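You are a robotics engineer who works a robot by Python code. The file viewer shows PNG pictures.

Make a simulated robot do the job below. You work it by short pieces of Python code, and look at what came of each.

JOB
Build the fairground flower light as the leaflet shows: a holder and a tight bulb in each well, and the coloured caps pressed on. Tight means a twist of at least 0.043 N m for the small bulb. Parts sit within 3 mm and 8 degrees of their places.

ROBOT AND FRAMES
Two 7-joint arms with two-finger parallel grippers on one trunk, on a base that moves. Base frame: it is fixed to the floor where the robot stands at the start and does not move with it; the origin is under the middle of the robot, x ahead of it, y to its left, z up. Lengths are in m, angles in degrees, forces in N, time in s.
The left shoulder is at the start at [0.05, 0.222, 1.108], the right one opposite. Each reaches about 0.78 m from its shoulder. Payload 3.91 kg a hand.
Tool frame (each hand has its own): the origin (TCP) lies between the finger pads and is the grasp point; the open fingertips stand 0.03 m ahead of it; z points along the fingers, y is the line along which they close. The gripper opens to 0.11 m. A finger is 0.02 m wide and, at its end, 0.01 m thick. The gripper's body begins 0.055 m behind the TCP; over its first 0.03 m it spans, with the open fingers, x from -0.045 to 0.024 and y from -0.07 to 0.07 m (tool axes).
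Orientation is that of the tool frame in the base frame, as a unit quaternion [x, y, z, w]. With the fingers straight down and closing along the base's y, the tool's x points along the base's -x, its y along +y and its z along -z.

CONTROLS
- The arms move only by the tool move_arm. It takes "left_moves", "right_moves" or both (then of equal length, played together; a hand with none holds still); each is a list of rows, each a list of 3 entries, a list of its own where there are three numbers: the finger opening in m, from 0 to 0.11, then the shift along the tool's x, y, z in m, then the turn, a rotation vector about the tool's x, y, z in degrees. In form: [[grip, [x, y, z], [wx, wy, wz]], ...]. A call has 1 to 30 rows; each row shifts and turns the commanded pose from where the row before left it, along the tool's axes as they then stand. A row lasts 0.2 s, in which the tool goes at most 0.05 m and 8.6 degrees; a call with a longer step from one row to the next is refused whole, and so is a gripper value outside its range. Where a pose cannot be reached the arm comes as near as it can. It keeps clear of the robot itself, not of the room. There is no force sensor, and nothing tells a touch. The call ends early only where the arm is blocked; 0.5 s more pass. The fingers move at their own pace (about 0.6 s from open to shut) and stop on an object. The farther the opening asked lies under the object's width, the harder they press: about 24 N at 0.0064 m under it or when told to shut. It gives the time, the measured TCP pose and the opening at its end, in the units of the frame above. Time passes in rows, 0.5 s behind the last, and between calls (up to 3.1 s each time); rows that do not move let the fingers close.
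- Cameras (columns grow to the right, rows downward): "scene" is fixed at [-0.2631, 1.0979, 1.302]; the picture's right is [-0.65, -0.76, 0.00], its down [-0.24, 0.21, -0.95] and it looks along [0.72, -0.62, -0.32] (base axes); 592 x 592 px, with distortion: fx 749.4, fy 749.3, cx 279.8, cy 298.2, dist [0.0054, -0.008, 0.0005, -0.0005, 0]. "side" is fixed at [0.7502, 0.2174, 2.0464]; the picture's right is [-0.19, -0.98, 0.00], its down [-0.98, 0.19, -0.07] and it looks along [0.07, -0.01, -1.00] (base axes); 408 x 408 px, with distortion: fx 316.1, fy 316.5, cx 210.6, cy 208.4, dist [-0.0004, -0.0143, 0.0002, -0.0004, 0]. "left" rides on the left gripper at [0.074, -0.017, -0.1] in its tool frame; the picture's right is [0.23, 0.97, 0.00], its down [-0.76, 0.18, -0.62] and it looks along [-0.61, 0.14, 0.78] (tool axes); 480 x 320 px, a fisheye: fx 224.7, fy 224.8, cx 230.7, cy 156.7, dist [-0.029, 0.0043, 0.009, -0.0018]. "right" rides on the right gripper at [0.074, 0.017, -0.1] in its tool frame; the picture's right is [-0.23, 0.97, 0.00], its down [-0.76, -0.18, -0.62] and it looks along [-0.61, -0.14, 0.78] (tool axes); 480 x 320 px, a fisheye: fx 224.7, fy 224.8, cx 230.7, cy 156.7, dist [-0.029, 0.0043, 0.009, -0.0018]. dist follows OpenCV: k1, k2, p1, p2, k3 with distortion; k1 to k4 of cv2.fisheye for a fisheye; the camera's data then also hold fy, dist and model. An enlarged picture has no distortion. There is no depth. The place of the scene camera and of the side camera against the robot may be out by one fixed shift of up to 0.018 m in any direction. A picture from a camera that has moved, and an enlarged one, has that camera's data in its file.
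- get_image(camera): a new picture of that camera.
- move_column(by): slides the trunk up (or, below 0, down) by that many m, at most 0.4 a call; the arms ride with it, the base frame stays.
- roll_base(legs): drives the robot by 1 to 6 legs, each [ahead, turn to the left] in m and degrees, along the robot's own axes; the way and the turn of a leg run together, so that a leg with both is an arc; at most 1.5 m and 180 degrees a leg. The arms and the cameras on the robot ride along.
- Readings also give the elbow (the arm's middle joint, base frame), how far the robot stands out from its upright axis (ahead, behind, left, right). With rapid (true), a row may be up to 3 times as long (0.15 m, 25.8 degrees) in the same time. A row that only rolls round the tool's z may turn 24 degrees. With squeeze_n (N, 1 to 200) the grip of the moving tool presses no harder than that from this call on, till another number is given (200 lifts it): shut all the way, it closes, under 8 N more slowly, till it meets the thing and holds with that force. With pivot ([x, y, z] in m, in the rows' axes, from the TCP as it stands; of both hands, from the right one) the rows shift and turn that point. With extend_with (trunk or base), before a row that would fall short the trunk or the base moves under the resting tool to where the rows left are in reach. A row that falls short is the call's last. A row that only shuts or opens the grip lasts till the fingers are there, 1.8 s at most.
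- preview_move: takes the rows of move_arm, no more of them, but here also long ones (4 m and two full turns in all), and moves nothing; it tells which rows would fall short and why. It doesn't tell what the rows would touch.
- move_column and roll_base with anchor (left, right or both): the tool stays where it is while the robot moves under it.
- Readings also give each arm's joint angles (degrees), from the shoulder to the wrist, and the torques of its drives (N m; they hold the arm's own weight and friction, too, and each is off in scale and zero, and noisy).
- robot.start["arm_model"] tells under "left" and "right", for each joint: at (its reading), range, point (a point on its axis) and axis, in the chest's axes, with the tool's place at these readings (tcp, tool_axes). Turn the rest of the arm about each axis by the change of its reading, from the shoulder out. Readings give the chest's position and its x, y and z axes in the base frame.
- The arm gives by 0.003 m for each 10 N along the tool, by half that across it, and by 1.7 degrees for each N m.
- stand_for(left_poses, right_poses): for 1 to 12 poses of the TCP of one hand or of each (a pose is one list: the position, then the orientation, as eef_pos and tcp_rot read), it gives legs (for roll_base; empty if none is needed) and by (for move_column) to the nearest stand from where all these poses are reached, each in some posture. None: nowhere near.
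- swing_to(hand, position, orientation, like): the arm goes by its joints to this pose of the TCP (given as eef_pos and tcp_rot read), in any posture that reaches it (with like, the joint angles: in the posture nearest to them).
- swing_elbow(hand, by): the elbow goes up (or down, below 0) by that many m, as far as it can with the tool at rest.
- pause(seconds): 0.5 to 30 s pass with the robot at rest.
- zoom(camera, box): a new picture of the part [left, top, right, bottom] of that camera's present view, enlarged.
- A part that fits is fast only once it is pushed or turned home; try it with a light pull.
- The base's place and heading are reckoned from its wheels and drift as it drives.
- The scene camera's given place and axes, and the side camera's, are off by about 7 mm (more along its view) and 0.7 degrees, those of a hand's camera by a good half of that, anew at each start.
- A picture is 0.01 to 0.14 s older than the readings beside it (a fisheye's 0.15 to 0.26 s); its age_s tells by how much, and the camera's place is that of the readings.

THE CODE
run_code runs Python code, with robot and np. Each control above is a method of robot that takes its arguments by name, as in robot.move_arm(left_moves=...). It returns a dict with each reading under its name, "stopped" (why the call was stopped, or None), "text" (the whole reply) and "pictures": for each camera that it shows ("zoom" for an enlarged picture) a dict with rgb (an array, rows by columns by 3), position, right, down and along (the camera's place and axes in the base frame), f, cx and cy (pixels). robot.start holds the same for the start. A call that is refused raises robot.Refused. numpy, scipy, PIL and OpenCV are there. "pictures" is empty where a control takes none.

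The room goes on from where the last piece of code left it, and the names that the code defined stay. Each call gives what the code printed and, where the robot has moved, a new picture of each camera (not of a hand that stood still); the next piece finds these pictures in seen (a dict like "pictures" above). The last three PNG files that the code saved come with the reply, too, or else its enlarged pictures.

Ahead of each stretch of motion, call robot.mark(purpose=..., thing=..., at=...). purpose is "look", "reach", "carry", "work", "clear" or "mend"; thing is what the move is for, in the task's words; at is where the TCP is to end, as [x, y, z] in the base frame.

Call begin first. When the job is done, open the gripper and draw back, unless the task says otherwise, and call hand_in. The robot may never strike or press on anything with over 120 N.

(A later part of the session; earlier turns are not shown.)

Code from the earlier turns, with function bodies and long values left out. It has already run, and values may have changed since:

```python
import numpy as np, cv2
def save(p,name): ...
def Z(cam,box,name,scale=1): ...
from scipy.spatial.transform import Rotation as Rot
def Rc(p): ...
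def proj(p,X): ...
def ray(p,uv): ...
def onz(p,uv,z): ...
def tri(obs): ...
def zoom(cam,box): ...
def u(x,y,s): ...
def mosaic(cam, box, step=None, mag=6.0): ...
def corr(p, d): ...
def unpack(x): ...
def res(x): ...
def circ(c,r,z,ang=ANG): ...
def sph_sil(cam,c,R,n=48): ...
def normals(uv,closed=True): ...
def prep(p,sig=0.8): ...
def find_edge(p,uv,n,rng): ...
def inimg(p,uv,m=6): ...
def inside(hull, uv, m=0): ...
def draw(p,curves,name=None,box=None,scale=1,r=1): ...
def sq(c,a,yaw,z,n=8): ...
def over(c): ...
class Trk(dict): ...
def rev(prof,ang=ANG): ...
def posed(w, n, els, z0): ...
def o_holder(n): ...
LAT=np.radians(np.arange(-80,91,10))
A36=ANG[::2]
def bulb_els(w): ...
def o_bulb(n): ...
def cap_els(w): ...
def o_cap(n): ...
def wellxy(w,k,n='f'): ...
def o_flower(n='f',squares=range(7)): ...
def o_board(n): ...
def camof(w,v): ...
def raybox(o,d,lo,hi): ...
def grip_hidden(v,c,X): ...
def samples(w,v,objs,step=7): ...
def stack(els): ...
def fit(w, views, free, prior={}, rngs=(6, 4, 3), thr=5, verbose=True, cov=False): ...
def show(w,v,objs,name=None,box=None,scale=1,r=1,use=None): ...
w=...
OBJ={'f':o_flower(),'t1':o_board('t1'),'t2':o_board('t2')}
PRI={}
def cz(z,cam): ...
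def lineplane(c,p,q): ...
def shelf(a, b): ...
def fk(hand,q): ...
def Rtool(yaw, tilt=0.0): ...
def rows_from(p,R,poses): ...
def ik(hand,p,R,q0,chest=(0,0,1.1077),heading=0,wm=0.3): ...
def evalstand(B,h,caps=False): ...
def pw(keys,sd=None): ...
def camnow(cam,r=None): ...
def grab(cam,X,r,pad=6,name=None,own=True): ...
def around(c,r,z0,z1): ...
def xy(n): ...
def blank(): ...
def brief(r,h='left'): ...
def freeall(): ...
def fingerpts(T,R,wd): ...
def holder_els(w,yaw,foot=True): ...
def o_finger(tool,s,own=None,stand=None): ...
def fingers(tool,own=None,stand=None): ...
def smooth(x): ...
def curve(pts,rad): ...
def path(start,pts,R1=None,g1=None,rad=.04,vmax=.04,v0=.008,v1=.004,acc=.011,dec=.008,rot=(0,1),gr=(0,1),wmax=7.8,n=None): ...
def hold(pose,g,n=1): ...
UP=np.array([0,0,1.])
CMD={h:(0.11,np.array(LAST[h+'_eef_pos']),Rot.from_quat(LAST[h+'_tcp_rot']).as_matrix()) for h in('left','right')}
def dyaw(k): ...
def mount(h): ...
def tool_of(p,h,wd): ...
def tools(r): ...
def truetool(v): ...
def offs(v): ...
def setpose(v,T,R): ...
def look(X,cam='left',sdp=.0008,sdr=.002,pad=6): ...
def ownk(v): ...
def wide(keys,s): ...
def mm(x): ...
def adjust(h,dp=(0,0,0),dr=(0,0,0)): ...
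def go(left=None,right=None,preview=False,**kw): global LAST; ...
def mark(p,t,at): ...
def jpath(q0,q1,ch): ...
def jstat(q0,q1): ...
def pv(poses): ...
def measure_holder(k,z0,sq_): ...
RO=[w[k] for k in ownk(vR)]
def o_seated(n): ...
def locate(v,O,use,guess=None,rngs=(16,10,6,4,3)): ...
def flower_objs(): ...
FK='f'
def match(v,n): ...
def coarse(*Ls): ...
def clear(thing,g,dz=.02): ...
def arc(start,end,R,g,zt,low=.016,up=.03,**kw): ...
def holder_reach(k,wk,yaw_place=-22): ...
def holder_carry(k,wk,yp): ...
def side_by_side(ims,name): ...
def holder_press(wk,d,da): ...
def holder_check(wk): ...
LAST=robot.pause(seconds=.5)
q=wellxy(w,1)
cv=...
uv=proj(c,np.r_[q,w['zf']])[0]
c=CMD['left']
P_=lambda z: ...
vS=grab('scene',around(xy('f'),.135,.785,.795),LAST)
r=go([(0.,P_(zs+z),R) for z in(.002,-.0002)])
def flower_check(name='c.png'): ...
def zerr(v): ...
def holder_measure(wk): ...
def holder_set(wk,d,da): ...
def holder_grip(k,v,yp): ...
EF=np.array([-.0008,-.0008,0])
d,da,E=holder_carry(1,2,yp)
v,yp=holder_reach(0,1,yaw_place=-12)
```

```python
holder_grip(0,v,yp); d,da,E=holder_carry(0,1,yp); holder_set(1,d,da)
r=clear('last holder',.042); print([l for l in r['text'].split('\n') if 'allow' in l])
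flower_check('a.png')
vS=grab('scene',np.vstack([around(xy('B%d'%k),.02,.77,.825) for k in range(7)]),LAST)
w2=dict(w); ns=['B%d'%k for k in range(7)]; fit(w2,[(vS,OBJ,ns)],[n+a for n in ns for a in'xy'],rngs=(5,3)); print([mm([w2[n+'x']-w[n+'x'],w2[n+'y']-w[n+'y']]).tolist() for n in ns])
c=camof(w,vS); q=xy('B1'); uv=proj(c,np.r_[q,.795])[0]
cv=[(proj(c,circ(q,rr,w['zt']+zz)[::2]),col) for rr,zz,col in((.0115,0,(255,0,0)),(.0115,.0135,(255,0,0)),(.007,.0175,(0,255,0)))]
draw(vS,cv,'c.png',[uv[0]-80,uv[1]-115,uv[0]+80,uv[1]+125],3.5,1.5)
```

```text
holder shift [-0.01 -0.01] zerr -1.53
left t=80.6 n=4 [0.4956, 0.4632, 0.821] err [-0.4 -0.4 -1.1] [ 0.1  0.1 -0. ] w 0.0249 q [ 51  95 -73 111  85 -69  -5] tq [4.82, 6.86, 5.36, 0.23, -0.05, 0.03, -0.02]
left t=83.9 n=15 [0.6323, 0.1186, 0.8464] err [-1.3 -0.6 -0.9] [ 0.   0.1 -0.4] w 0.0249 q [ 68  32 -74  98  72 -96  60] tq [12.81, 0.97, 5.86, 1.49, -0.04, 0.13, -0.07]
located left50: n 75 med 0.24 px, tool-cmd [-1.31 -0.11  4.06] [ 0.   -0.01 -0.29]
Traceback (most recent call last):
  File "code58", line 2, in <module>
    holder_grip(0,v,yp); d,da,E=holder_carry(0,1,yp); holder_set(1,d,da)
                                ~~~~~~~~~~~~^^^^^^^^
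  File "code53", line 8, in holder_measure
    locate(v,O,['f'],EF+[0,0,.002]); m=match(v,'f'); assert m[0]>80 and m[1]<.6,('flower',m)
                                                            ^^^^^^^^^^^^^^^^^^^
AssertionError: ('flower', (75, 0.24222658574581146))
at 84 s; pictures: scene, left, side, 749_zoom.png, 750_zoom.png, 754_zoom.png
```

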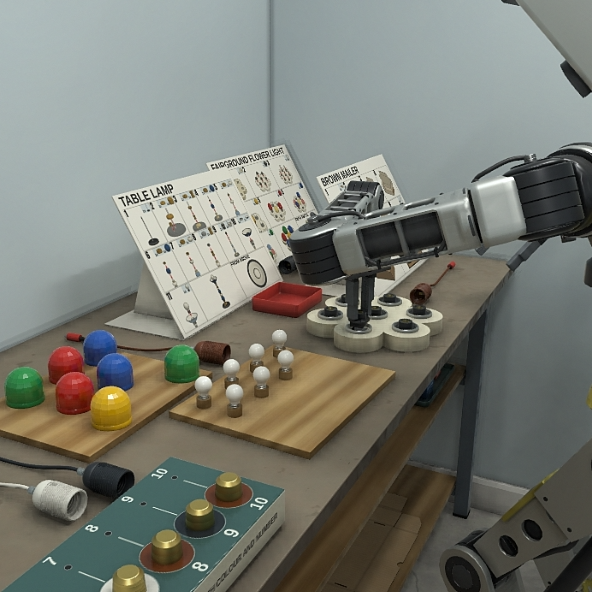

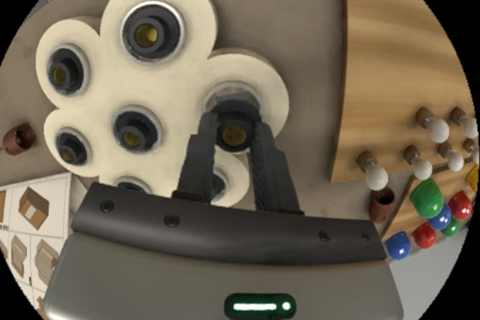

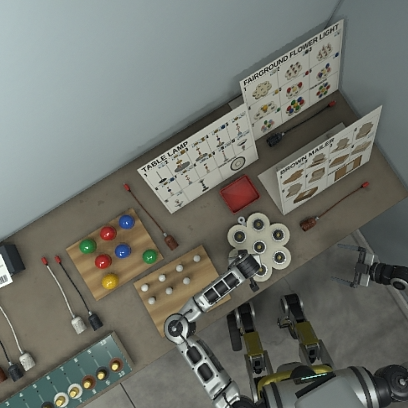

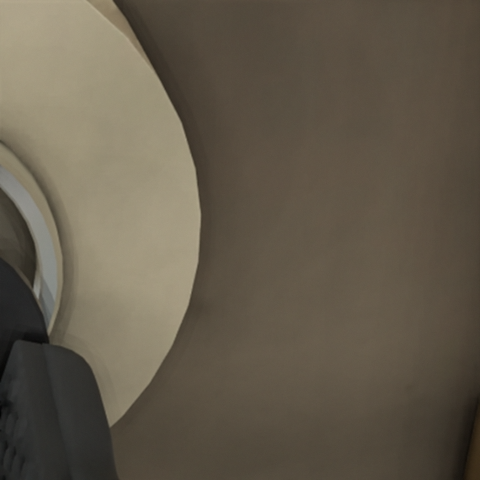

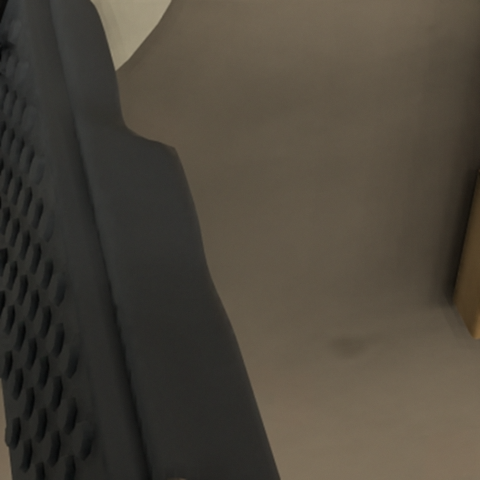

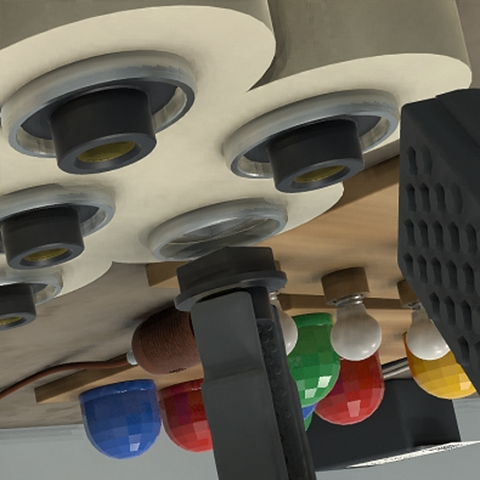

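```python
import inspect
def holder_measure(wk):
    r=LAST; q=wellxy(w,wk,FK)
    v=look(np.vstack([around(q,.06,w['zf'],w['zf']+.02),around(xy(FK),.125,w['zf'],w['zf'])]),sdp=.003,sdr=.002); vR=grab('right',around(q,.04,.785,.83),r)
    for j in range(6): w[vR['own']+str(j)]=RO[j]; PRI[vR['own']+str(j)]=(RO[j],.0015)
    O=flower_objs(); c=CMD['left']; O['hd']=o_holder('hd')
    w.update(hdx=c[1][0]+EF[0],hdy=c[1][1]+EF[1],hdz=c[1][2]+.002-.0502-w['zt'],hda=w[FK+'a']+w['wa'])
    locate(v,O,['f'],EF+[0,0,.003]); m=match(v,'f'); assert m[0]>70 and m[1]<.6,('flower',m)
    T,R=truetool(v); o=T+R@[0,0,.05]; w.update(hdx=o[0],hdy=o[1],hdz=o[2]-w['zt'])
    fit(w,[(v,O,['hd'])],['hdx','hdy','hdz'],{'hdz':(w['hdz'],.001)},rngs=(20,14,8,5,3),verbose=False); m=match(v,'hd')
    d=xy('hd')-q; inh=R.T@(np.r_[xy('hd'),w['hdz']+w['zt']]-T)
    fit(w,[(vR,O,['f'])],ownk(vR),PRI,rngs=(5,3),verbose=False); w2=dict(w)
    s=fit(w2,[(vR,O,['hd'])],['hdx','hdy','hdz','hda'],{'hdx':(w['hdx'],.0005),'hdy':(w['hdy'],.0005)},rngs=(10,6,4,3),verbose=False)
    da=np.degrees(w2['hda']-w[FK+'a']-w['wa']); dR=np.array([w2['hdx']-q[0],w2['hdy']-q[1]])
    print('holder-well',mm(d),m,'in hand',mm(inh),'| right view',mm(dR),'yaw %.1f (%.1f)'%(da,np.degrees(s['hda'])),match(vR,'hd'))
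    assert m[0]>50 and m[1]<.7,('held',m)
    assert np.linalg.norm(d-dR)<.001
    return (d+dR)/2,da,offs(v)[0]
d,da,E=holder_measure(1); holder_set(1,d,da)
r=clear('last holder',.042); print([l for l in r['text'].split('\n') if 'allow' in l])
flower_check('a.png')
vS=grab('scene',np.vstack([around(xy('B%d'%k),.02,.77,.825) for k in range(7)]),LAST)
w2=dict(w); ns=['B%d'%k for k in range(7)]; fit(w2,[(vS,OBJ,ns)],[n+a for n in ns for a in'xy'],rngs=(5,3)); print([mm([w2[n+'x']-w[n+'x'],w2[n+'y']-w[n+'y']]).tolist() for n in ns])
c=camof(w,vS); q=xy('B1'); uv=proj(c,np.r_[q,.795])[0]
cv=[(proj(c,circ(q,rr,w['zt']+zz)[::2]),col) for rr,zz,col in((.0115,0,(255,0,0)),(.0115,.0135,(255,0,0)),(.007,.0175,(0,255,0)))]
draw(vS,cv,'c.png',[uv[0]-80,uv[1]-115,uv[0]+80,uv[1]+125],3.5,1.5)
```

```text
located left52: n 143 med 0.23 px, tool-cmd [-1.28  0.01  4.04] [-0.08 -0.01 -0.33]
holder-well [0.01 0.77] (106, 0.20021002739667892) in hand [-0.48  0.05 49.59] | right view [0.14 0.73] yaw 0.9 (2.2) (29, 0.24117451906204224)
left t=85.1 n=5 [0.6315, 0.118, 0.8273] err [-2.  -0.4  1.8] [ 0.   0.  -0.4] w 0.0249 q [ 67  32 -77  96  71 -93  60] tq [10.55, -0.21, 4.58, 1.08, -0.26, 0.33, -0.08]
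height over seat -0.2
left t=86.1 n=3 [0.633, 0.1183, 0.8442] err [-0.5 -0.1 -1.3] [ 0.1 -0.   0.1] w 0.0418 q [ 68  32 -76  98  72 -95  61] tq [13.3, 0.13, 5.89, 1.78, 0.12, -0.08, -0.04]
["left joints allow a turn about the tool's z of: [230.0, -120.0]"]
flower moved [-0.06  0.01] 0.05 deg (222, 0.1762777417898178)
{6: [-0.0, 0.4, -0.4], 5: [0.5, -0.3, -0.4], 4: [0.2, 0.4, -0.4], 0: [-0.2, -0.5, -0.5], 3: [0.2, 0.4, -0.3], 2: [-0.1, 0.1, -0.4], 1: [-0.0, -0.5, -0.5]}
[('scene56', 188, 0.08)]
[[0.01, 0.01], [-0.04, 0.04], [-0.0, 0.0], [-0.11, 0.03], [-0.02, 0.01], [-0.11, 0.06], [-0.07, 0.09]]
at 86 s; pictures: scene, left, side, a.png, c.png
```

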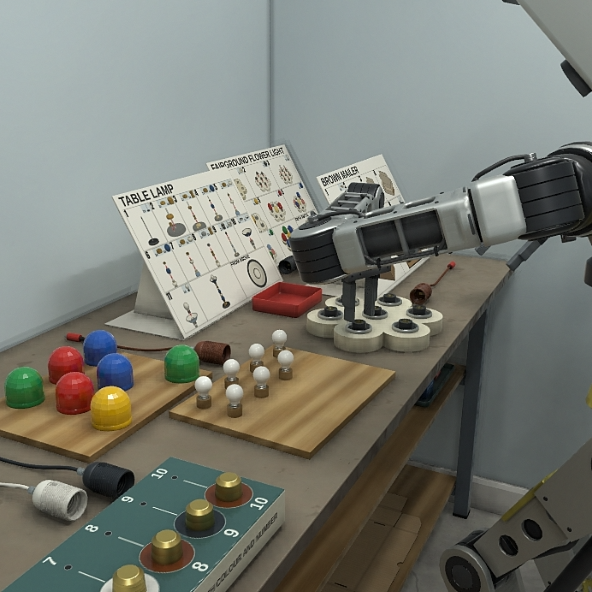

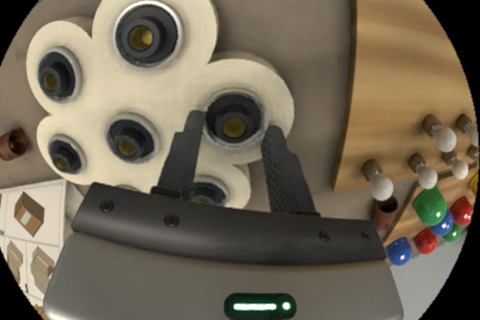

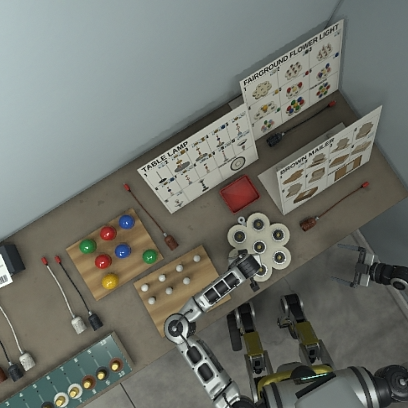

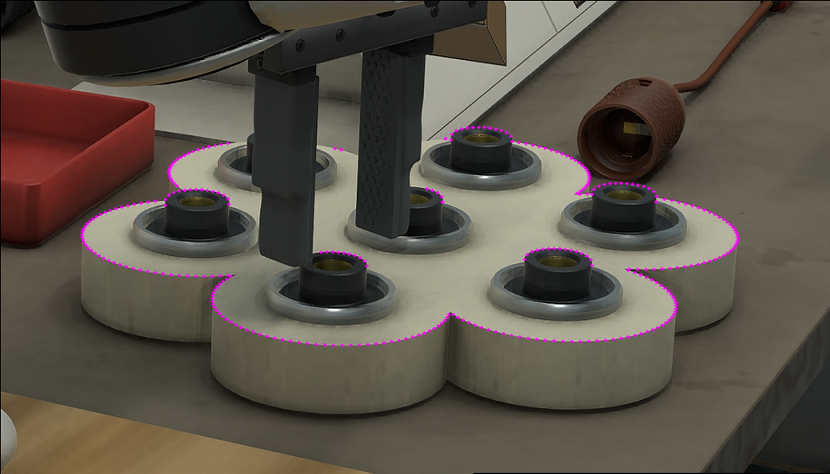

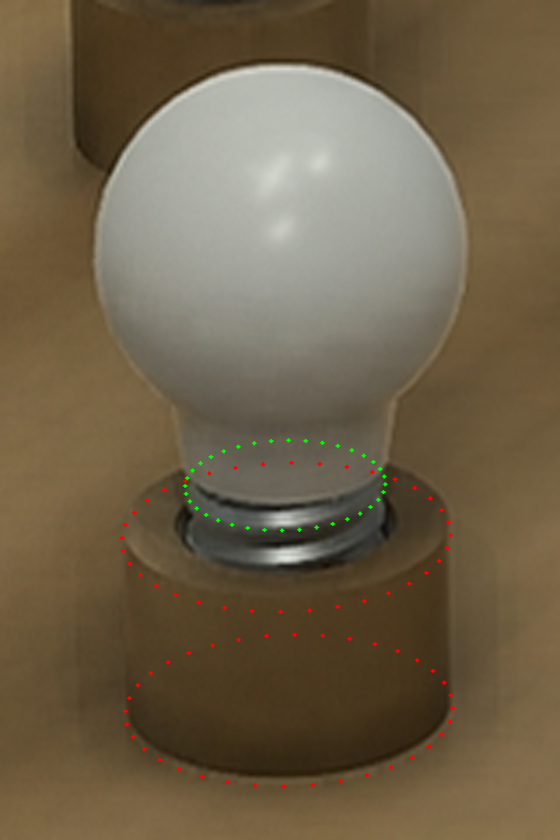

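```python
HO={6:(0,.4),5:(.5,-.3),4:(.2,.4),0:(-.2,-.5),3:(.2,.4),2:(-.1,.1),1:(0,-.5)}
for k,o in HO.items(): w['h%dx'%k],w['h%dy'%k]=wellxy(w,k)+np.array(o)/1000; w['h%dz'%k]=-.00042
src9=r'''
YAW=[0.]
def yaw_path(start,y0,y1,end,g,zt,**kw):
    # like arc, for turns about the vertical of any size
    p=start[1]; pts=[]; up=kw.pop('up',.03); low=kw.pop('low',.016); rot=kw.pop('rot',(.05,.85)); wmax=kw.pop('wmax',8.3)
    if p[2]<zt-.004: pts.append([p[0],p[1],zt]); rad=[(min(up,zt-p[2]),.06)]
    else: rad=[]
    pts+=[[end[0],end[1],zt],end]; rad.append((.07,max(zt-end[2]-low,.005)))
    a=dict(rad=rad,v1=.003,dec=.007,rot=rot,gr=(.1,.7),vmax=.045); a.update(kw)
    k=max(1.,abs(y1-y0)/100.)
    L=path((start[0],p,Rtool(0)),pts,Rtool((y1-y0)/k),g,wmax=wmax/k,**a)
    return [(gg,pp,Rtool(y0+k*np.degrees(np.arctan2(-R[0,1],R[1,1])))) for gg,pp,R in L]
def pvl(*Ls):
    L=sum(Ls,[]); s=int(np.ceil(len(L)/29)); return pv(L[::-1][::s][::-1])
def bulb_reach(k,wk,yp,yplace):
    n='B%d'%k; g=np.r_[xy(n),w['zb']+.022]; big=abs(yp-YAW[0])>130
    L=yaw_path(CMD['left'],YAW[0],yp,g+UP*.030,.040,.895,v0=.012,wmax=16 if big else 8.3)
    L2=yaw_path((0,g,Rtool(yp)),yp,yplace,np.r_[wellxy(w,wk,FK),.868],0,.91)
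    t=pvl(L,[(0,g,Rtool(yp))],L2); assert t.startswith('every'),t
    mark('reach','bulb',g); r=go(L,rapid=True) if big else go(L); YAW[0]=yp
    v=look(around(xy(n),.07,w['zt'],w['zt']+.04),sdp=.003,sdr=.002)
    locate(v,OBJ,None,[-.0005,0,.002]); m=match(v,n); print(n,m); show(w,v,OBJ,'a.png',scale=.4)
    assert m[0]>25 and m[1]<.7,'bulb not where expected'
    return v
def bulb_grip(k,v,sq=6):
    n='B%d'%k; old=xy(n); w2=dict(w); fit(w2,[(v,OBJ,[n])],[n+'x',n+'y'],rngs=(4,3),verbose=False); q=np.array([w2[n+'x'],w2[n+'y']]); print('bulb shift',mm(q-old))
    assert np.linalg.norm(q-old)<.0015
    E=offs(v)[0]*.6+np.array([-.0004,0.0002,0])*.4; g=np.r_[q-E[:2],w['zb']+.023]
    L=path(CMD['left'],[g+UP*.018,g],None,.033,rad=.006,vmax=.015,v0=.008,v1=.002,dec=.004); L+=hold(L[-1],0.)
    r=go(L,squeeze_n=sq); assert .0235<r['left_width']<.0275,'grip'
    OBJ.pop(n)
def bulb_carry(wk,yplace):
    tg=np.r_[xy('h%d'%wk)-EF[:2],.869]; big=abs(yplace-YAW[0])>100
    L=yaw_path(CMD['left'],YAW[0],yplace,tg,0,.912,up=.05,low=.018,rot=(.14,.85),v0=.005,acc=.008,wmax=16 if big else 8.3)
    t=pvl(L); assert t.startswith('every'),t
    mark('carry','bulb to its holder',tg-UP*.015); r=go(L,rapid=True) if big else go(L); YAW[0]=yplace
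    return r
'''
exec(src9)
YAW[0]=float(np.degrees(np.arctan2(-CMD['left'][2][0,1],CMD['left'][2][1,1]))); print(YAW)
v=bulb_reach(6,6,55,95)
```

```text
[-2.0360834885584067]
left t=88.6 n=11 [0.6672, 0.2851, 0.8552] err [-1.   0.4 -3.5] [-0.3 -0.  -0.1] w 0.0406 q [ 65  50 -66  91  75 -94  91] tq [12.0, 2.05, 5.8, 1.34, -0.02, 0.06, -0.06]
located left57: n 95 med 0.29 px, tool-cmd [-0.99 -0.47  0.9 ] [-0.12  0.02 -0.11]
B6 (50, 0.17886678129434586)
at 89 s; pictures: scene, left, side, a.png
```

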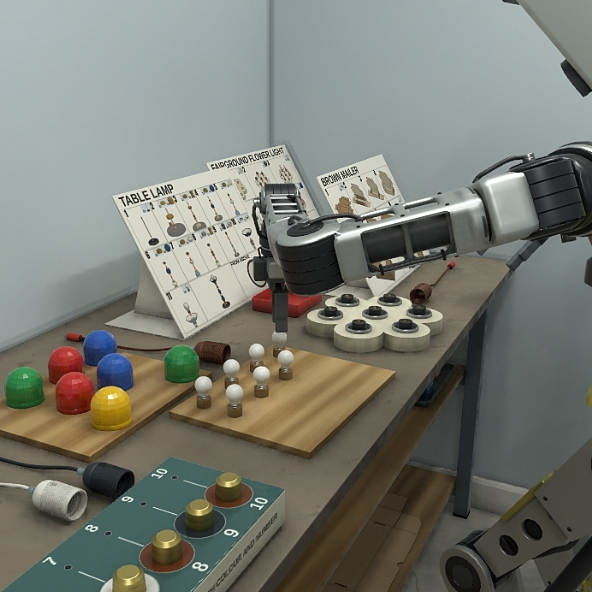

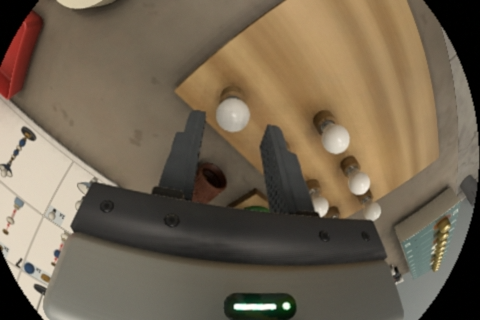

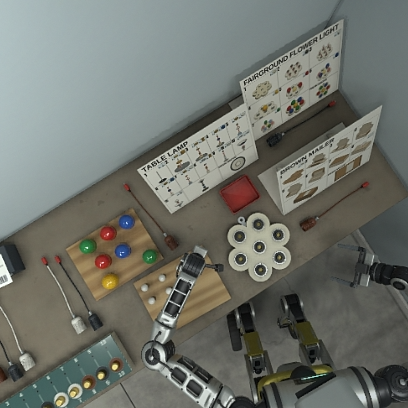

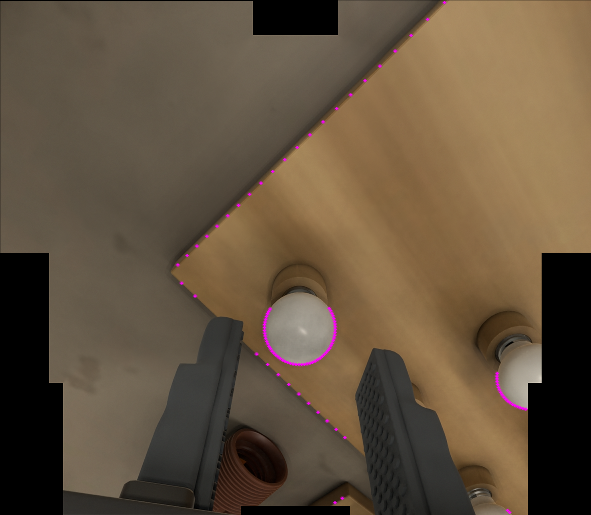

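```python
bulb_grip(6,v)
r=bulb_carry(6,95)
q=xy('h6')
v=look(np.vstack([around(q,.06,w['zf'],w['zf']+.05),around(xy(FK),.125,w['zf'],w['zf'])]),sdp=.003,sdr=.002); vR=grab('right',around(q,.03,.795,.86),r); vS=grab('scene',around(q,.03,.795,.86),r)
O=flower_objs(); locate(v,O,None,EF+[0,0,.002])
uv=proj(camof(w,v),np.r_[q,.83])[0]
side_by_side([show(w,v,O,None,box=[uv[0]-250,uv[1]-280,uv[0]+250,uv[1]+260]),vR['rgb'],vS['rgb']],'a.png')
```

```text
bulb shift [ 0.02 -0.04]
left t=91.0 n=5 [0.6682, 0.2838, 0.8267] err [-0.8 -1.  -3. ] [-0.3 -0.  -0.1] w 0.0247 q [ 62  50 -67  89  73 -91  91] tq [11.96, 2.92, 5.89, 1.63, 0.03, 0.01, -0.03]
left t=93.9 n=13 [0.6656, 0.0361, 0.8669] err [-0.4 -1.6 -2.1] [ 0.2  0.1 -0.2] w 0.0247 q [  70   14  -70   81   68 -101  156] tq [14.25, -0.42, 5.64, 2.37, -0.08, 0.13, -0.02]
located left58: n 574 med 0.22 px, tool-cmd [-0.41 -0.89  3.2 ] [ 0.25  0.17 -0.1 ]
at 94 s; pictures: scene, left, side, a.png
```

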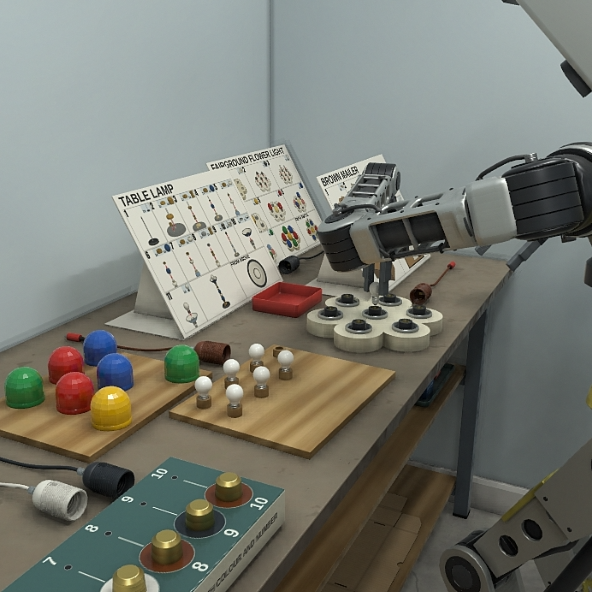

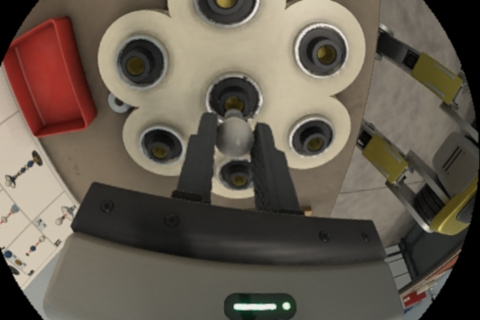

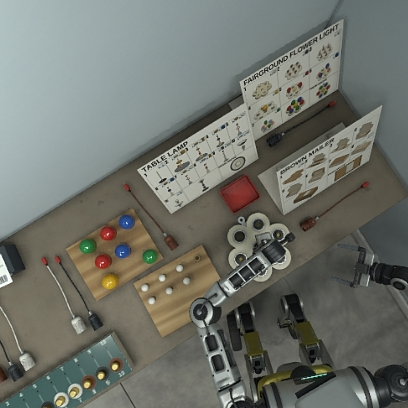

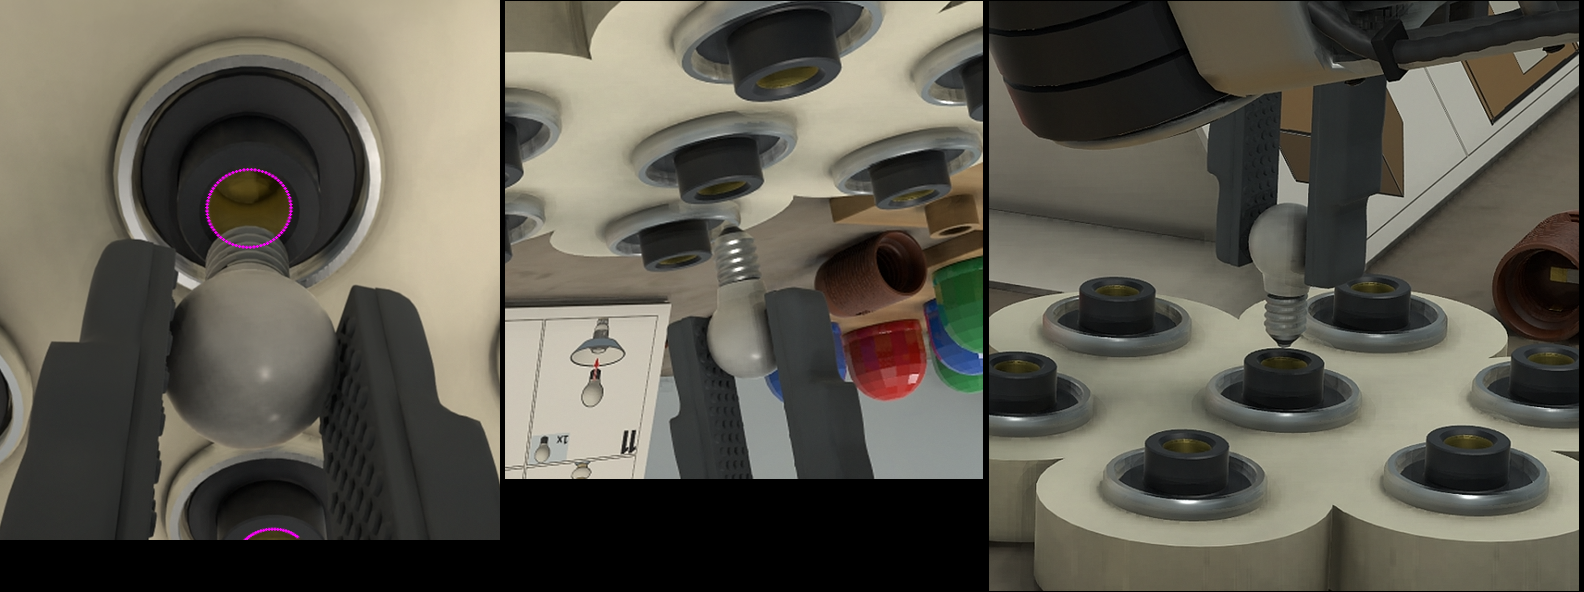

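```python
w.update(bbr=.0068,bb1=.0295,bb2=.035)
def o_heldbulb(n,zk=None,base=True):
    def f(w):
        e=[('hull',rev([(w['rb']*np.cos(t)+1e-6,w['rb']*np.sin(t)) for t in LAT],A36)),('occ',rev([(.008,-.009),(.007,-.0165)],A36))]
        if base: e.append(('hull',rev([(w['bbr'],-.018),(w['bbr'],-w['bb1']),(.0022,-w['bb2'])],A36)))
        else: e.append(('occ',rev([(w['bbr'],-.016),(w['bbr'],-.022)],A36)))
        return posed(w,n,e,w['zf']+(w[zk] if zk else 0))
    return f
def bulb_measure(wk,v=None,vR=None,vS=None,shape=False):
    r=LAST; q=xy('h%d'%wk); O=flower_objs()
    if v is None:
        v=look(np.vstack([around(q,.06,w['zf'],w['zf']+.05),around(xy(FK),.125,w['zf'],w['zf'])]),sdp=.003,sdr=.002); vR=grab('right',around(q,.03,.795,.86),r); vS=grab('scene',around(q,.03,.795,.86),r)
        locate(v,O,None,EF+[0,0,.002])
    m=match(v,'f'); assert m[0]>50 and m[1]<.6,('flower',m)
    for j in range(6): w[vR['own']+str(j)]=RO[j]; PRI[vR['own']+str(j)]=(RO[j],.0015)
    T,R=truetool(v); o=T+R@[0,0,.0215]
    w.update(bdx=o[0],bdy=o[1],bdz=o[2]-w['zf'],bdrx=0.,bdry=0.,bzR=0.,bzS=CMD['left'][1][2]-.0012-T[2])
    OL={**O,'bd':o_heldbulb('bd')}; OR={**O,'bd':o_heldbulb('bd','bzR')}; OS={**O,'bd':o_heldbulb('bd','bzS')}
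    fit(w,[(vR,OR,[n for n in O])],ownk(vR),PRI,rngs=(5,3),verbose=False)
    P={**PRI,'bdz':(w['bdz'],.001),'bdrx':(0,.03),'bdry':(0,.03),'bzR':(0,.002),'bzS':(w['bzS'],.002)}
    fit(w,[(v,OL,['bd'])],['bdx','bdy','bdz'],P,rngs=(20,12,6,3),verbose=False)
    s=fit(w,[(v,OL,['bd']),(vR,OR,['bd']),(vS,OS,['bd'])],['bdx','bdy','bdz','bdrx','bdry','bzR','bzS']+(['bbr','bb1','bb2'] if shape else []),P,rngs=(8,6,4,3),verbose=False)
    c0=np.r_[xy('bd'),w['bdz']+w['zf']]; ax=Rot.from_rotvec([w['bdrx'],w['bdry'],0]).apply([0,0,-1]); tip=c0+ax*.03
    inh=R.T@(c0-T)
    print('globe-bore',mm(c0[:2]-q),'base-bore',mm(tip[:2]-q),'in hand',mm(inh),'zR zS',mm([w['bzR'],w['bzS']]),[match(x,'bd') for x in(v,vR,vS)])
    uv=proj(camof(w,v),np.r_[q,.83])[0]
    side_by_side([show(w,v,OL,None,box=[uv[0]-200,uv[1]-220,uv[0]+200,uv[1]+260]),show(w,vR,OR,None)[:,80:400],show(w,vS,OS,None)[60:540,130:460]],'b.png')
    assert match(v,'bd')[0]>15 and match(v,'bd')[1]<.8
    return c0[:2]-q,tip[:2]-q,inh
dg,db,inh=bulb_measure(6,v,vR,vS,True); pw(['bbr','bb1','bb2'])
```

```text
globe-bore [0.22 0.88] base-bore [-0.07  0.23] in hand [-0.88  0.03 21.16] zR zS [ 0.64 -5.42] [(26, 0.6066249534487724), (21, 0.5510463789105415), (21, 0.3928612917661667)]
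bbr 6.64, bb1 29.32, bb2 33.86
at 94 s; pictures: b.png
```

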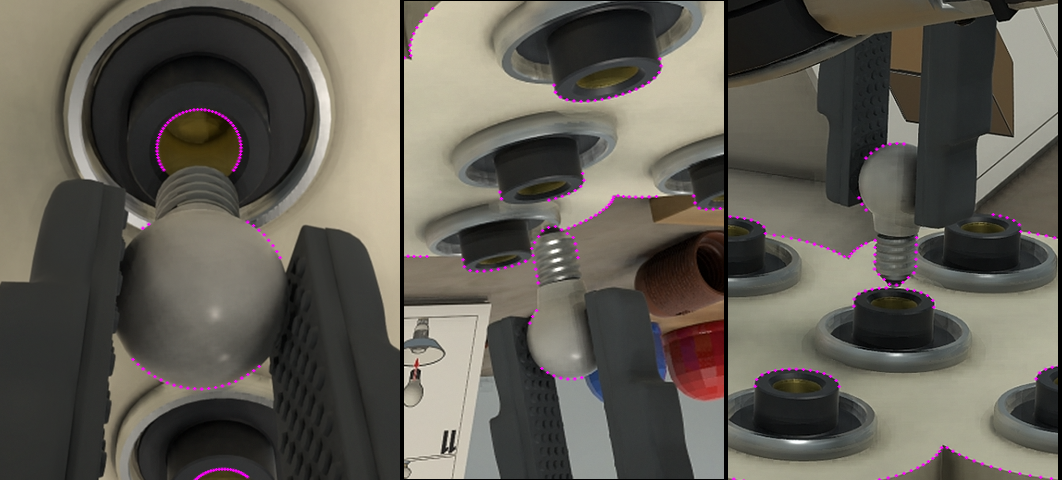

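```python
def bulb_state(wk,zguess,left=False,name='b.png',wide=14):
    # globe's height over the flower's top from the scene camera (fresh) and the right hand's camera
    r=LAST; q=xy('h%d'%wk); O=flower_objs()
    vS=grab('scene',np.vstack([around(xy(FK),.135,.785,.795),around(q,.03,.79,.86)]),r); vR=grab('right',around(q,.03,.795,.85),r)
    for j in range(6): w[vR['own']+str(j)]=RO[j]; PRI[vR['own']+str(j)]=(RO[j],.0015)
    w.update(bdx=q[0],bdy=q[1],bdz=zguess,bdrx=0.,bdry=0.,bzR=0.)
    OS={**O,'bd':o_heldbulb('bd',None,False)}; OR={**O,'bd':o_heldbulb('bd','bzR',False)}
    fit(w,[(vR,OR,[n for n in O if n!='h%d'%wk])],ownk(vR),PRI,rngs=(5,3),verbose=False)
    w2=dict(w); fit(w2,[(vS,OS,['f'])],[FK+'x',FK+'y',FK+'a'],rngs=(8,5,3),verbose=False)
    s=fit(w,[(vS,OS,['bd']),(vR,OR,['bd'])],['bdx','bdy','bdz','bzR'],{'bdx':(q[0],.0005),'bdy':(q[1],.0005)},rngs=(wide,8,5,3),verbose=False)
    print('globe z scene %.2f (%.2f) right %.2f'%(w['bdz']*1e3,s['bdz']*1e3,(w['bdz']+w['bzR'])*1e3),'off',mm(xy('bd')-q),match(vS,'bd'),match(vR,'bd'),'| flower',mm([w2[k]-w[k] for k in(FK+'x',FK+'y')]),'%.2f deg'%np.degrees(w2[FK+'a']-w[FK+'a']),match(vS,'f'))
    uv=proj(camof(w,vS),np.r_[q,.82])[0]; ur=proj(camof(w,vR),np.r_[q,.82])[0]
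    side_by_side([show(w,vS,OS,None,box=[uv[0]-110,uv[1]-110,uv[0]+110,uv[1]+110],scale=2),show(w,vR,OR,None,box=[ur[0]-110,ur[1]-110,ur[0]+110,ur[1]+110],scale=2)],name)
    return vS,vR
c=CMD['left']; p=c[1]+np.r_[-(dg+db)/2,0]
mark('carry','first bulb into the centre holder',p-UP*.018)
L=path(c,[p-UP*.004,p-UP*.018],rad=.002,vmax=.006,v0=.003,v1=.002,acc=.003,dec=.002)
r=go(L); print('free globe z',mm(CMD['left'][1][2]-.0012-inh[2]-w['zf']))
vS,vR=bulb_state(6,CMD['left'][1][2]-.0012-inh[2]-w['zf']+.001)
```

```text
left t=94.9 n=4 [0.6657, 0.0368, 0.8506] err [-0.3 -0.4 -0.4] [-0.  -0.  -0.2] w 0.0247 q [ 69  14 -72  80  68 -98 156] tq [11.49, -0.76, 4.19, 1.06, -0.35, 0.3, -0.05]
free globe z 39.0
globe z scene 40.59 (0.23) right 42.90 off [0.03 0.21] (14, 0.1672261878848076) (13, 0.13990961015224457) | flower [-0.06  0.  ] 0.06 deg (0, 9.0)
at 95 s; pictures: scene, left, side, b.png
```

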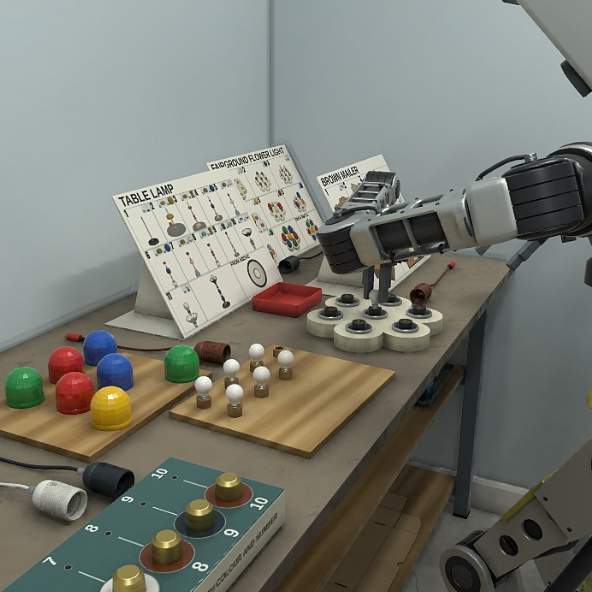

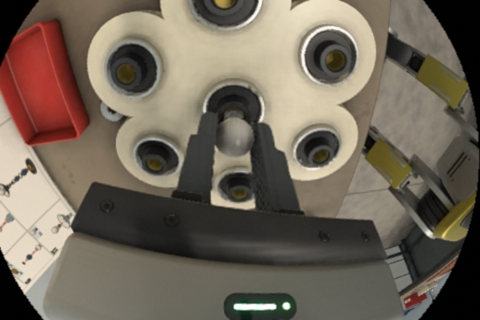

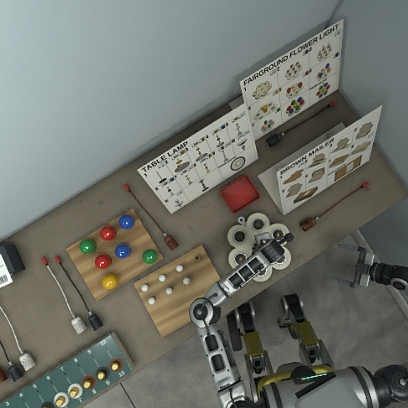

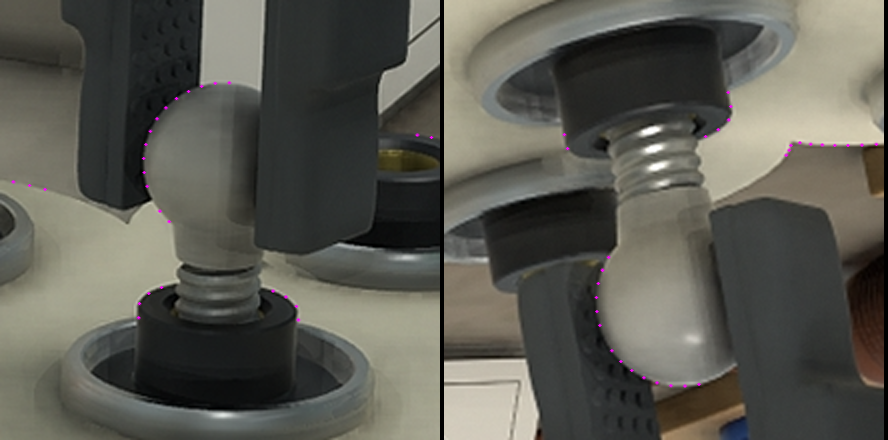

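```python
def turn_rows(deg,dz,inh,g=0.,step=21.,ease=True):
    c=CMD['left']; y0=YAW[0]; ax=c[1]+c[2]@np.r_[inh[:2],0]
    n=max(1,int(np.ceil(abs(deg)/step+(.8 if ease else 0)))); wts=np.ones(n)
    if ease and n>2: wts[0]=wts[-1]=.6
    f=np.cumsum(wts)/wts.sum(); out=[]
    for x in f:
        R=Rtool(y0-deg*x); out.append((g,ax-R@np.r_[inh[:2],0]-UP*dz*x,R))
    return out
def turn(deg,dz,inh,**kw):
    L=turn_rows(deg,dz,inh,**kw)
    try: r=go(L)
    except robot.Refused as e:
        if not TURNMSG: print('refused:',e); TURNMSG.append(1)
        r=go(L,rapid=True)
    YAW[0]-=deg; return r
TURNMSG=[]
mark('work','screw the first bulb in',CMD['left'][1]-UP*.003)
r=turn(120,.0006,inh)
vS,vR=bulb_state(6,.040)
```

```text
left t=96.7 n=7 [0.665, 0.0372, 0.8497] err [-0.  -1.2 -0.7] [-0.  -0.1  0. ] w 0.0247 q [ 75  16 -82  81  75 -92  38] tq [11.81, 0.01, 3.76, 1.6, 0.35, -0.42, -0.06]
globe z scene 39.57 (0.24) right 38.99 off [0.02 0.14] (10, 0.18884775787591934) (3, 1.027064386755228) | flower [-0.06  0.01] 0.06 deg (0, 9.0)
at 97 s; pictures: scene, left, side, b.png
```

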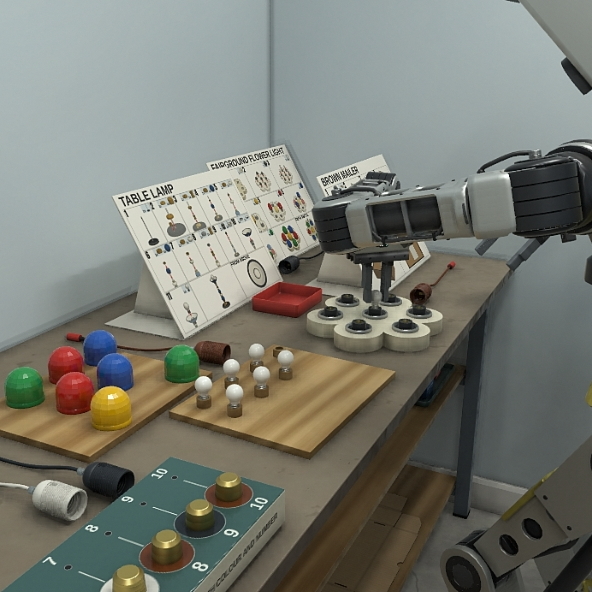

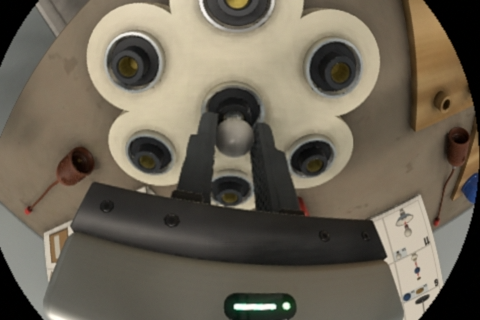

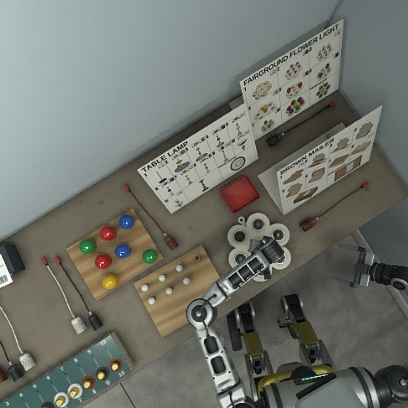

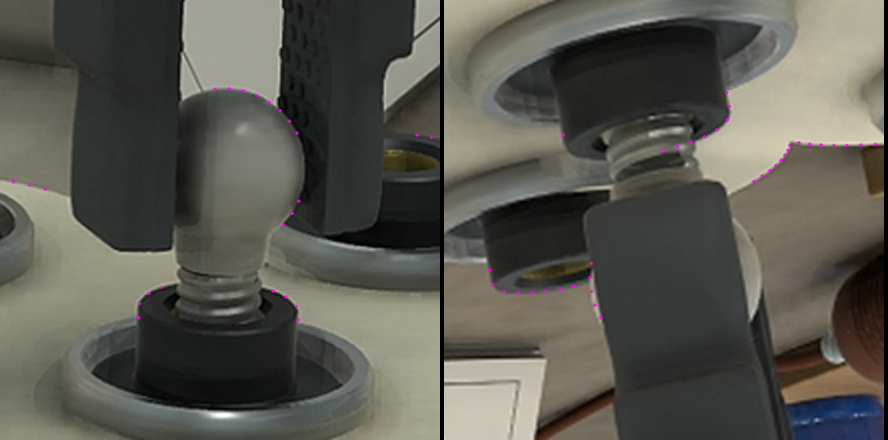

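```python
r=turn(120,.0009,inh)
vS,vR=bulb_state(6,.0387)
if w['bdz']<.0391:
    r=turn(80,.0006,inh); vS,vR=bulb_state(6,.038,name='c.png')
```

```text
left t=98.5 n=7 [0.6651, 0.0373, 0.8493] err [-1.5 -1.3 -0.2] [-0.1 -0.  -0.3] w 0.0247 q [ 79  16 -87  80  80 -88 -81] tq [12.79, 1.2, 4.48, 0.81, -0.09, -0.53, -0.06]
globe z scene 39.07 (1.26) right 39.08 off [-0.25  0.29] (5, 0.44663120433688164) (10, 0.17866408079862595) | flower [-0.06  0.02] 0.07 deg (0, 9.0)
left t=100.0 n=5 [0.6653, 0.0367, 0.8483] err [-1.2 -0.8 -0.6] [-0.   0.3 -0.3] w 0.0247 q [  82   16  -92   80   84  -85 -161] tq [13.06, -0.02, 4.79, 0.66, -0.03, -0.26, 0.03]
globe z scene 37.94 (0.20) right 38.38 off [-0.2   0.08] (12, 0.15170077234506607) (7, 0.11278381943702698) | flower [-0.05  0.01] 0.06 deg (0, 9.0)
at 100 s; pictures: scene, left, side, b.png, c.png
```

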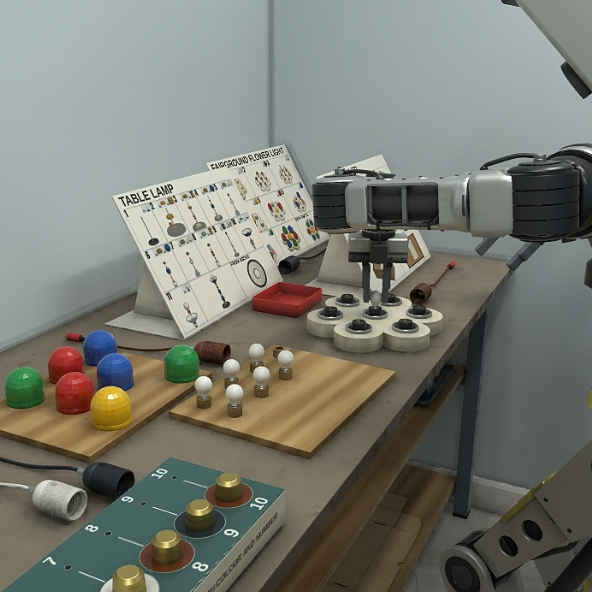

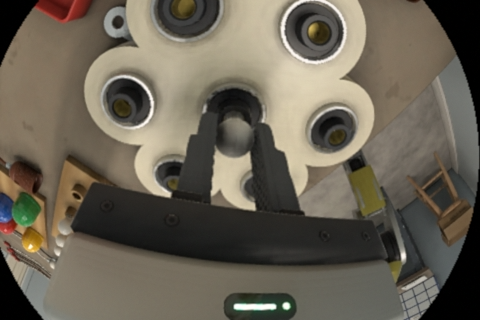

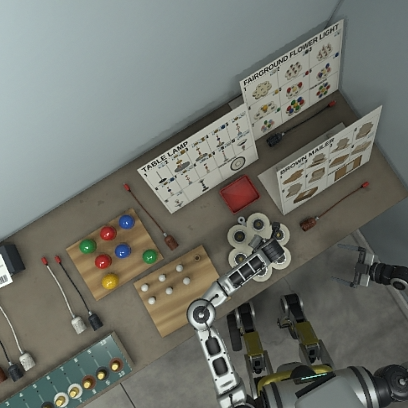

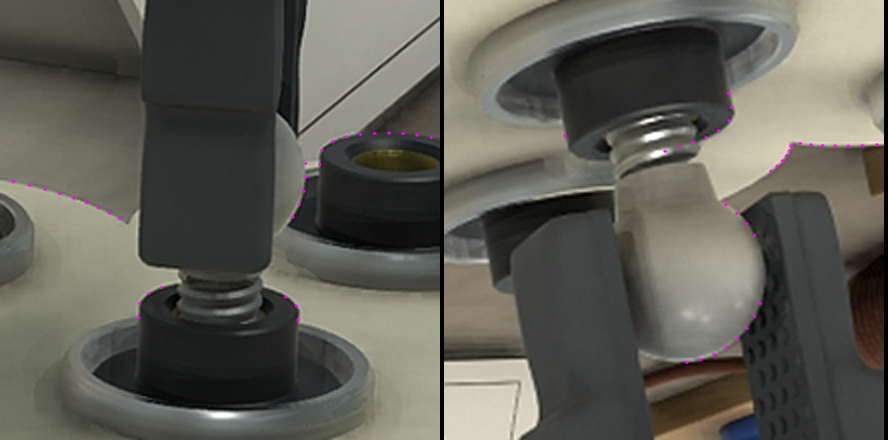

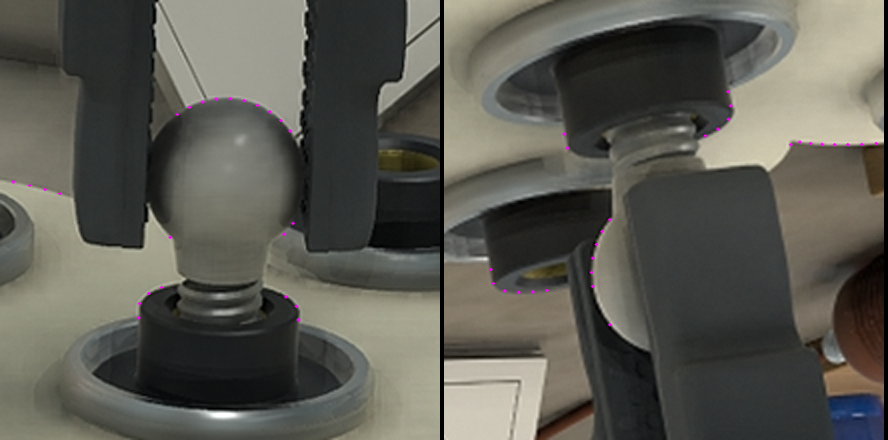

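```python
def regrip(inh,yaw,zc):
    c=CMD['left']; ax=c[1]+c[2]@np.r_[inh[:2],0]; y0=YAW[0]; deg=yaw-y0
    n=int(np.ceil(abs(deg)/22.5+.8)); wts=np.ones(n); wts[0]=wts[-1]=.6; f=np.cumsum(wts)/wts.sum(); e=np.r_[ax[:2],zc]
    L=[(.035,c[1],c[2])]+[(.035,c[1]+(e-c[1])*x,Rtool(y0+deg*x)) for x in f]; L+=hold(L[-1],0.)
    r=go(L); YAW[0]=yaw; assert .0235<r['left_width']<.0275; return r
def flower_turn():
    vS=grab('scene',around(xy(FK),.135,.785,.795),LAST); O=flower_objs(); w2=dict(w); fit(w2,[(vS,O,['f'])],[FK+'x',FK+'y',FK+'a'],rngs=(10,6,3),verbose=False)
    return np.degrees(w2[FK+'a']-w[FK+'a']),mm([w2[k]-w[k] for k in(FK+'x',FK+'y')]),match(vS,'f')
r=regrip(inh,95,w['zf']+.0379+.0215+.0012)
Z0=np.zeros(3); zg=.0379; hist=[]
for i in range(7):
    r=turn(45,.00035,Z0,ease=False,step=23)
    vS,vR=bulb_state(6,zg-.0002,wide=6); ft=flower_turn(); hist.append((YAW[0],w['bdz'],w['bdz']+w['bzR'],r['left_joint torques'][6])); zg=min(zg,max(w['bdz'],zg-.0005))
    if abs(ft[0])>.6 or ft[2][0]<100 or ft[2][1]>.5: print('flower',ft); break
    if len(hist)>=2 and abs(hist[-1][3]+.04)>.1 and abs(hist[-2][3]+.04)>.1: print('torque'); break
```

```text
left t=104.9 n=18 [0.6644, 0.038, 0.8485] err [-1.4 -0.1 -1.7] [-0.1  0.1 -0.1] w 0.025 q [ 68  15 -72  81  68 -98 156] tq [13.88, -0.93, 5.66, 1.81, 0.0, 0.01, -0.1]
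left t=105.8 n=2 [0.6648, 0.0376, 0.8483] err [-1.  -0.5 -1.6] [-0.   0.  -0.5] w 0.025 q [ 71  15 -76  81  71 -95 112] tq [14.23, -0.23, 5.33, 2.3, 0.17, -0.1, -0.07]
globe z scene 39.04 (35.36) right 39.91 off [-0.36  0.16] (0, 9.0) (8, 0.5645898226648569) | flower [-0.06  0.01] 0.06 deg (0, 9.0)
left t=106.6 n=2 [0.6653, 0.0384, 0.8483] err [-0.5  0.3 -1.2] [-0.   0.1 -0.4] w 0.0252 q [ 73  16 -79  81  73 -93  68] tq [13.95, -0.18, 4.94, 1.29, 0.2, -0.52, -0.09]
globe z scene 38.03 (0.59) right 40.96 off [-1.48  0.21] (7, 0.47513055615127087) (9, 1.0159860383719206) | flower [-0.06  0.02] 0.07 deg (0, 9.0)
left t=107.4 n=2 [0.6657, 0.0388, 0.848] err [-0.1  0.7 -1.2] [-0.3 -0.  -0.3] w 0.0248 q [ 75  16 -82  81  76 -91  23] tq [12.54, 0.07, 4.86, 1.18, -0.25, -0.34, -0.04]
globe z scene 37.09 (0.21) right 46.77 off [-0.21  0.09] (12, 0.21669387072324753) (3, 0.4101194366812706) | flower [-0.06  0.01] 0.06 deg (0, 9.0)
left t=108.3 n=2 [0.6647, 0.0379, 0.8469] err [-1.1 -0.2 -1.9] [ 0.   0.  -0.4] w 0.0248 q [ 78  16 -86  81  78 -89 -21] tq [13.3, 0.01, 4.78, 1.22, 0.03, -0.22, -0.1]
globe z scene 36.99 (0.29) right 36.99 off [0.33 0.29] (7, 0.3299606740474701) (0, 9.0) | flower [-0.06  0.02] 0.06 deg (0, 9.0)
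left t=109.3 n=2 [0.6653, 0.0378, 0.8465] err [-0.5 -0.3 -2. ] [ 0.1 -0.2 -0.4] w 0.0248 q [ 78  16 -87  81  79 -88 -66] tq [13.61, 0.35, 5.91, 1.14, -0.09, -0.09, -0.08]
globe z scene 36.92 (0.63) right 38.92 off [0.32 0.48] (7, 0.47570103593170643) (7, 0.6063317358493805) | flower [-0.08  0.02] 0.06 deg (0, 9.0)
left t=110.0 n=2 [0.6649, 0.0388, 0.8456] err [-0.9  0.7 -2.5] [ 0.  -0.1 -0.2] w 0.0248 q [  80   16  -90   81   81  -86 -111] tq [14.0, 0.78, 5.71, 0.89, -0.22, -0.23, -0.02]
globe z scene 37.00 (0.58) right 39.47 off [0.06 1.17] (8, 0.6486498713493347) (9, 0.38253170251846313) | flower [-0.06  0.02] 0.06 deg (0, 9.0)
left t=110.9 n=2 [0.6646, 0.0374, 0.8449] err [-1.2 -0.7 -2.9] [-0.1  0.  -0.5] w 0.0248 q [  82   17  -92   81   83  -85 -156] tq [14.13, 0.02, 5.88, 0.61, -0.09, -0.18, -0.05]
globe z scene 35.73 (0.22) right 38.46 off [-0.08  0.34] (11, 0.229903906583786) (9, 0.0906466618180275) | flower [-0.06  0.01] 0.07 deg (0, 9.0)
at 111 s; pictures: scene, left, side, b.png
```

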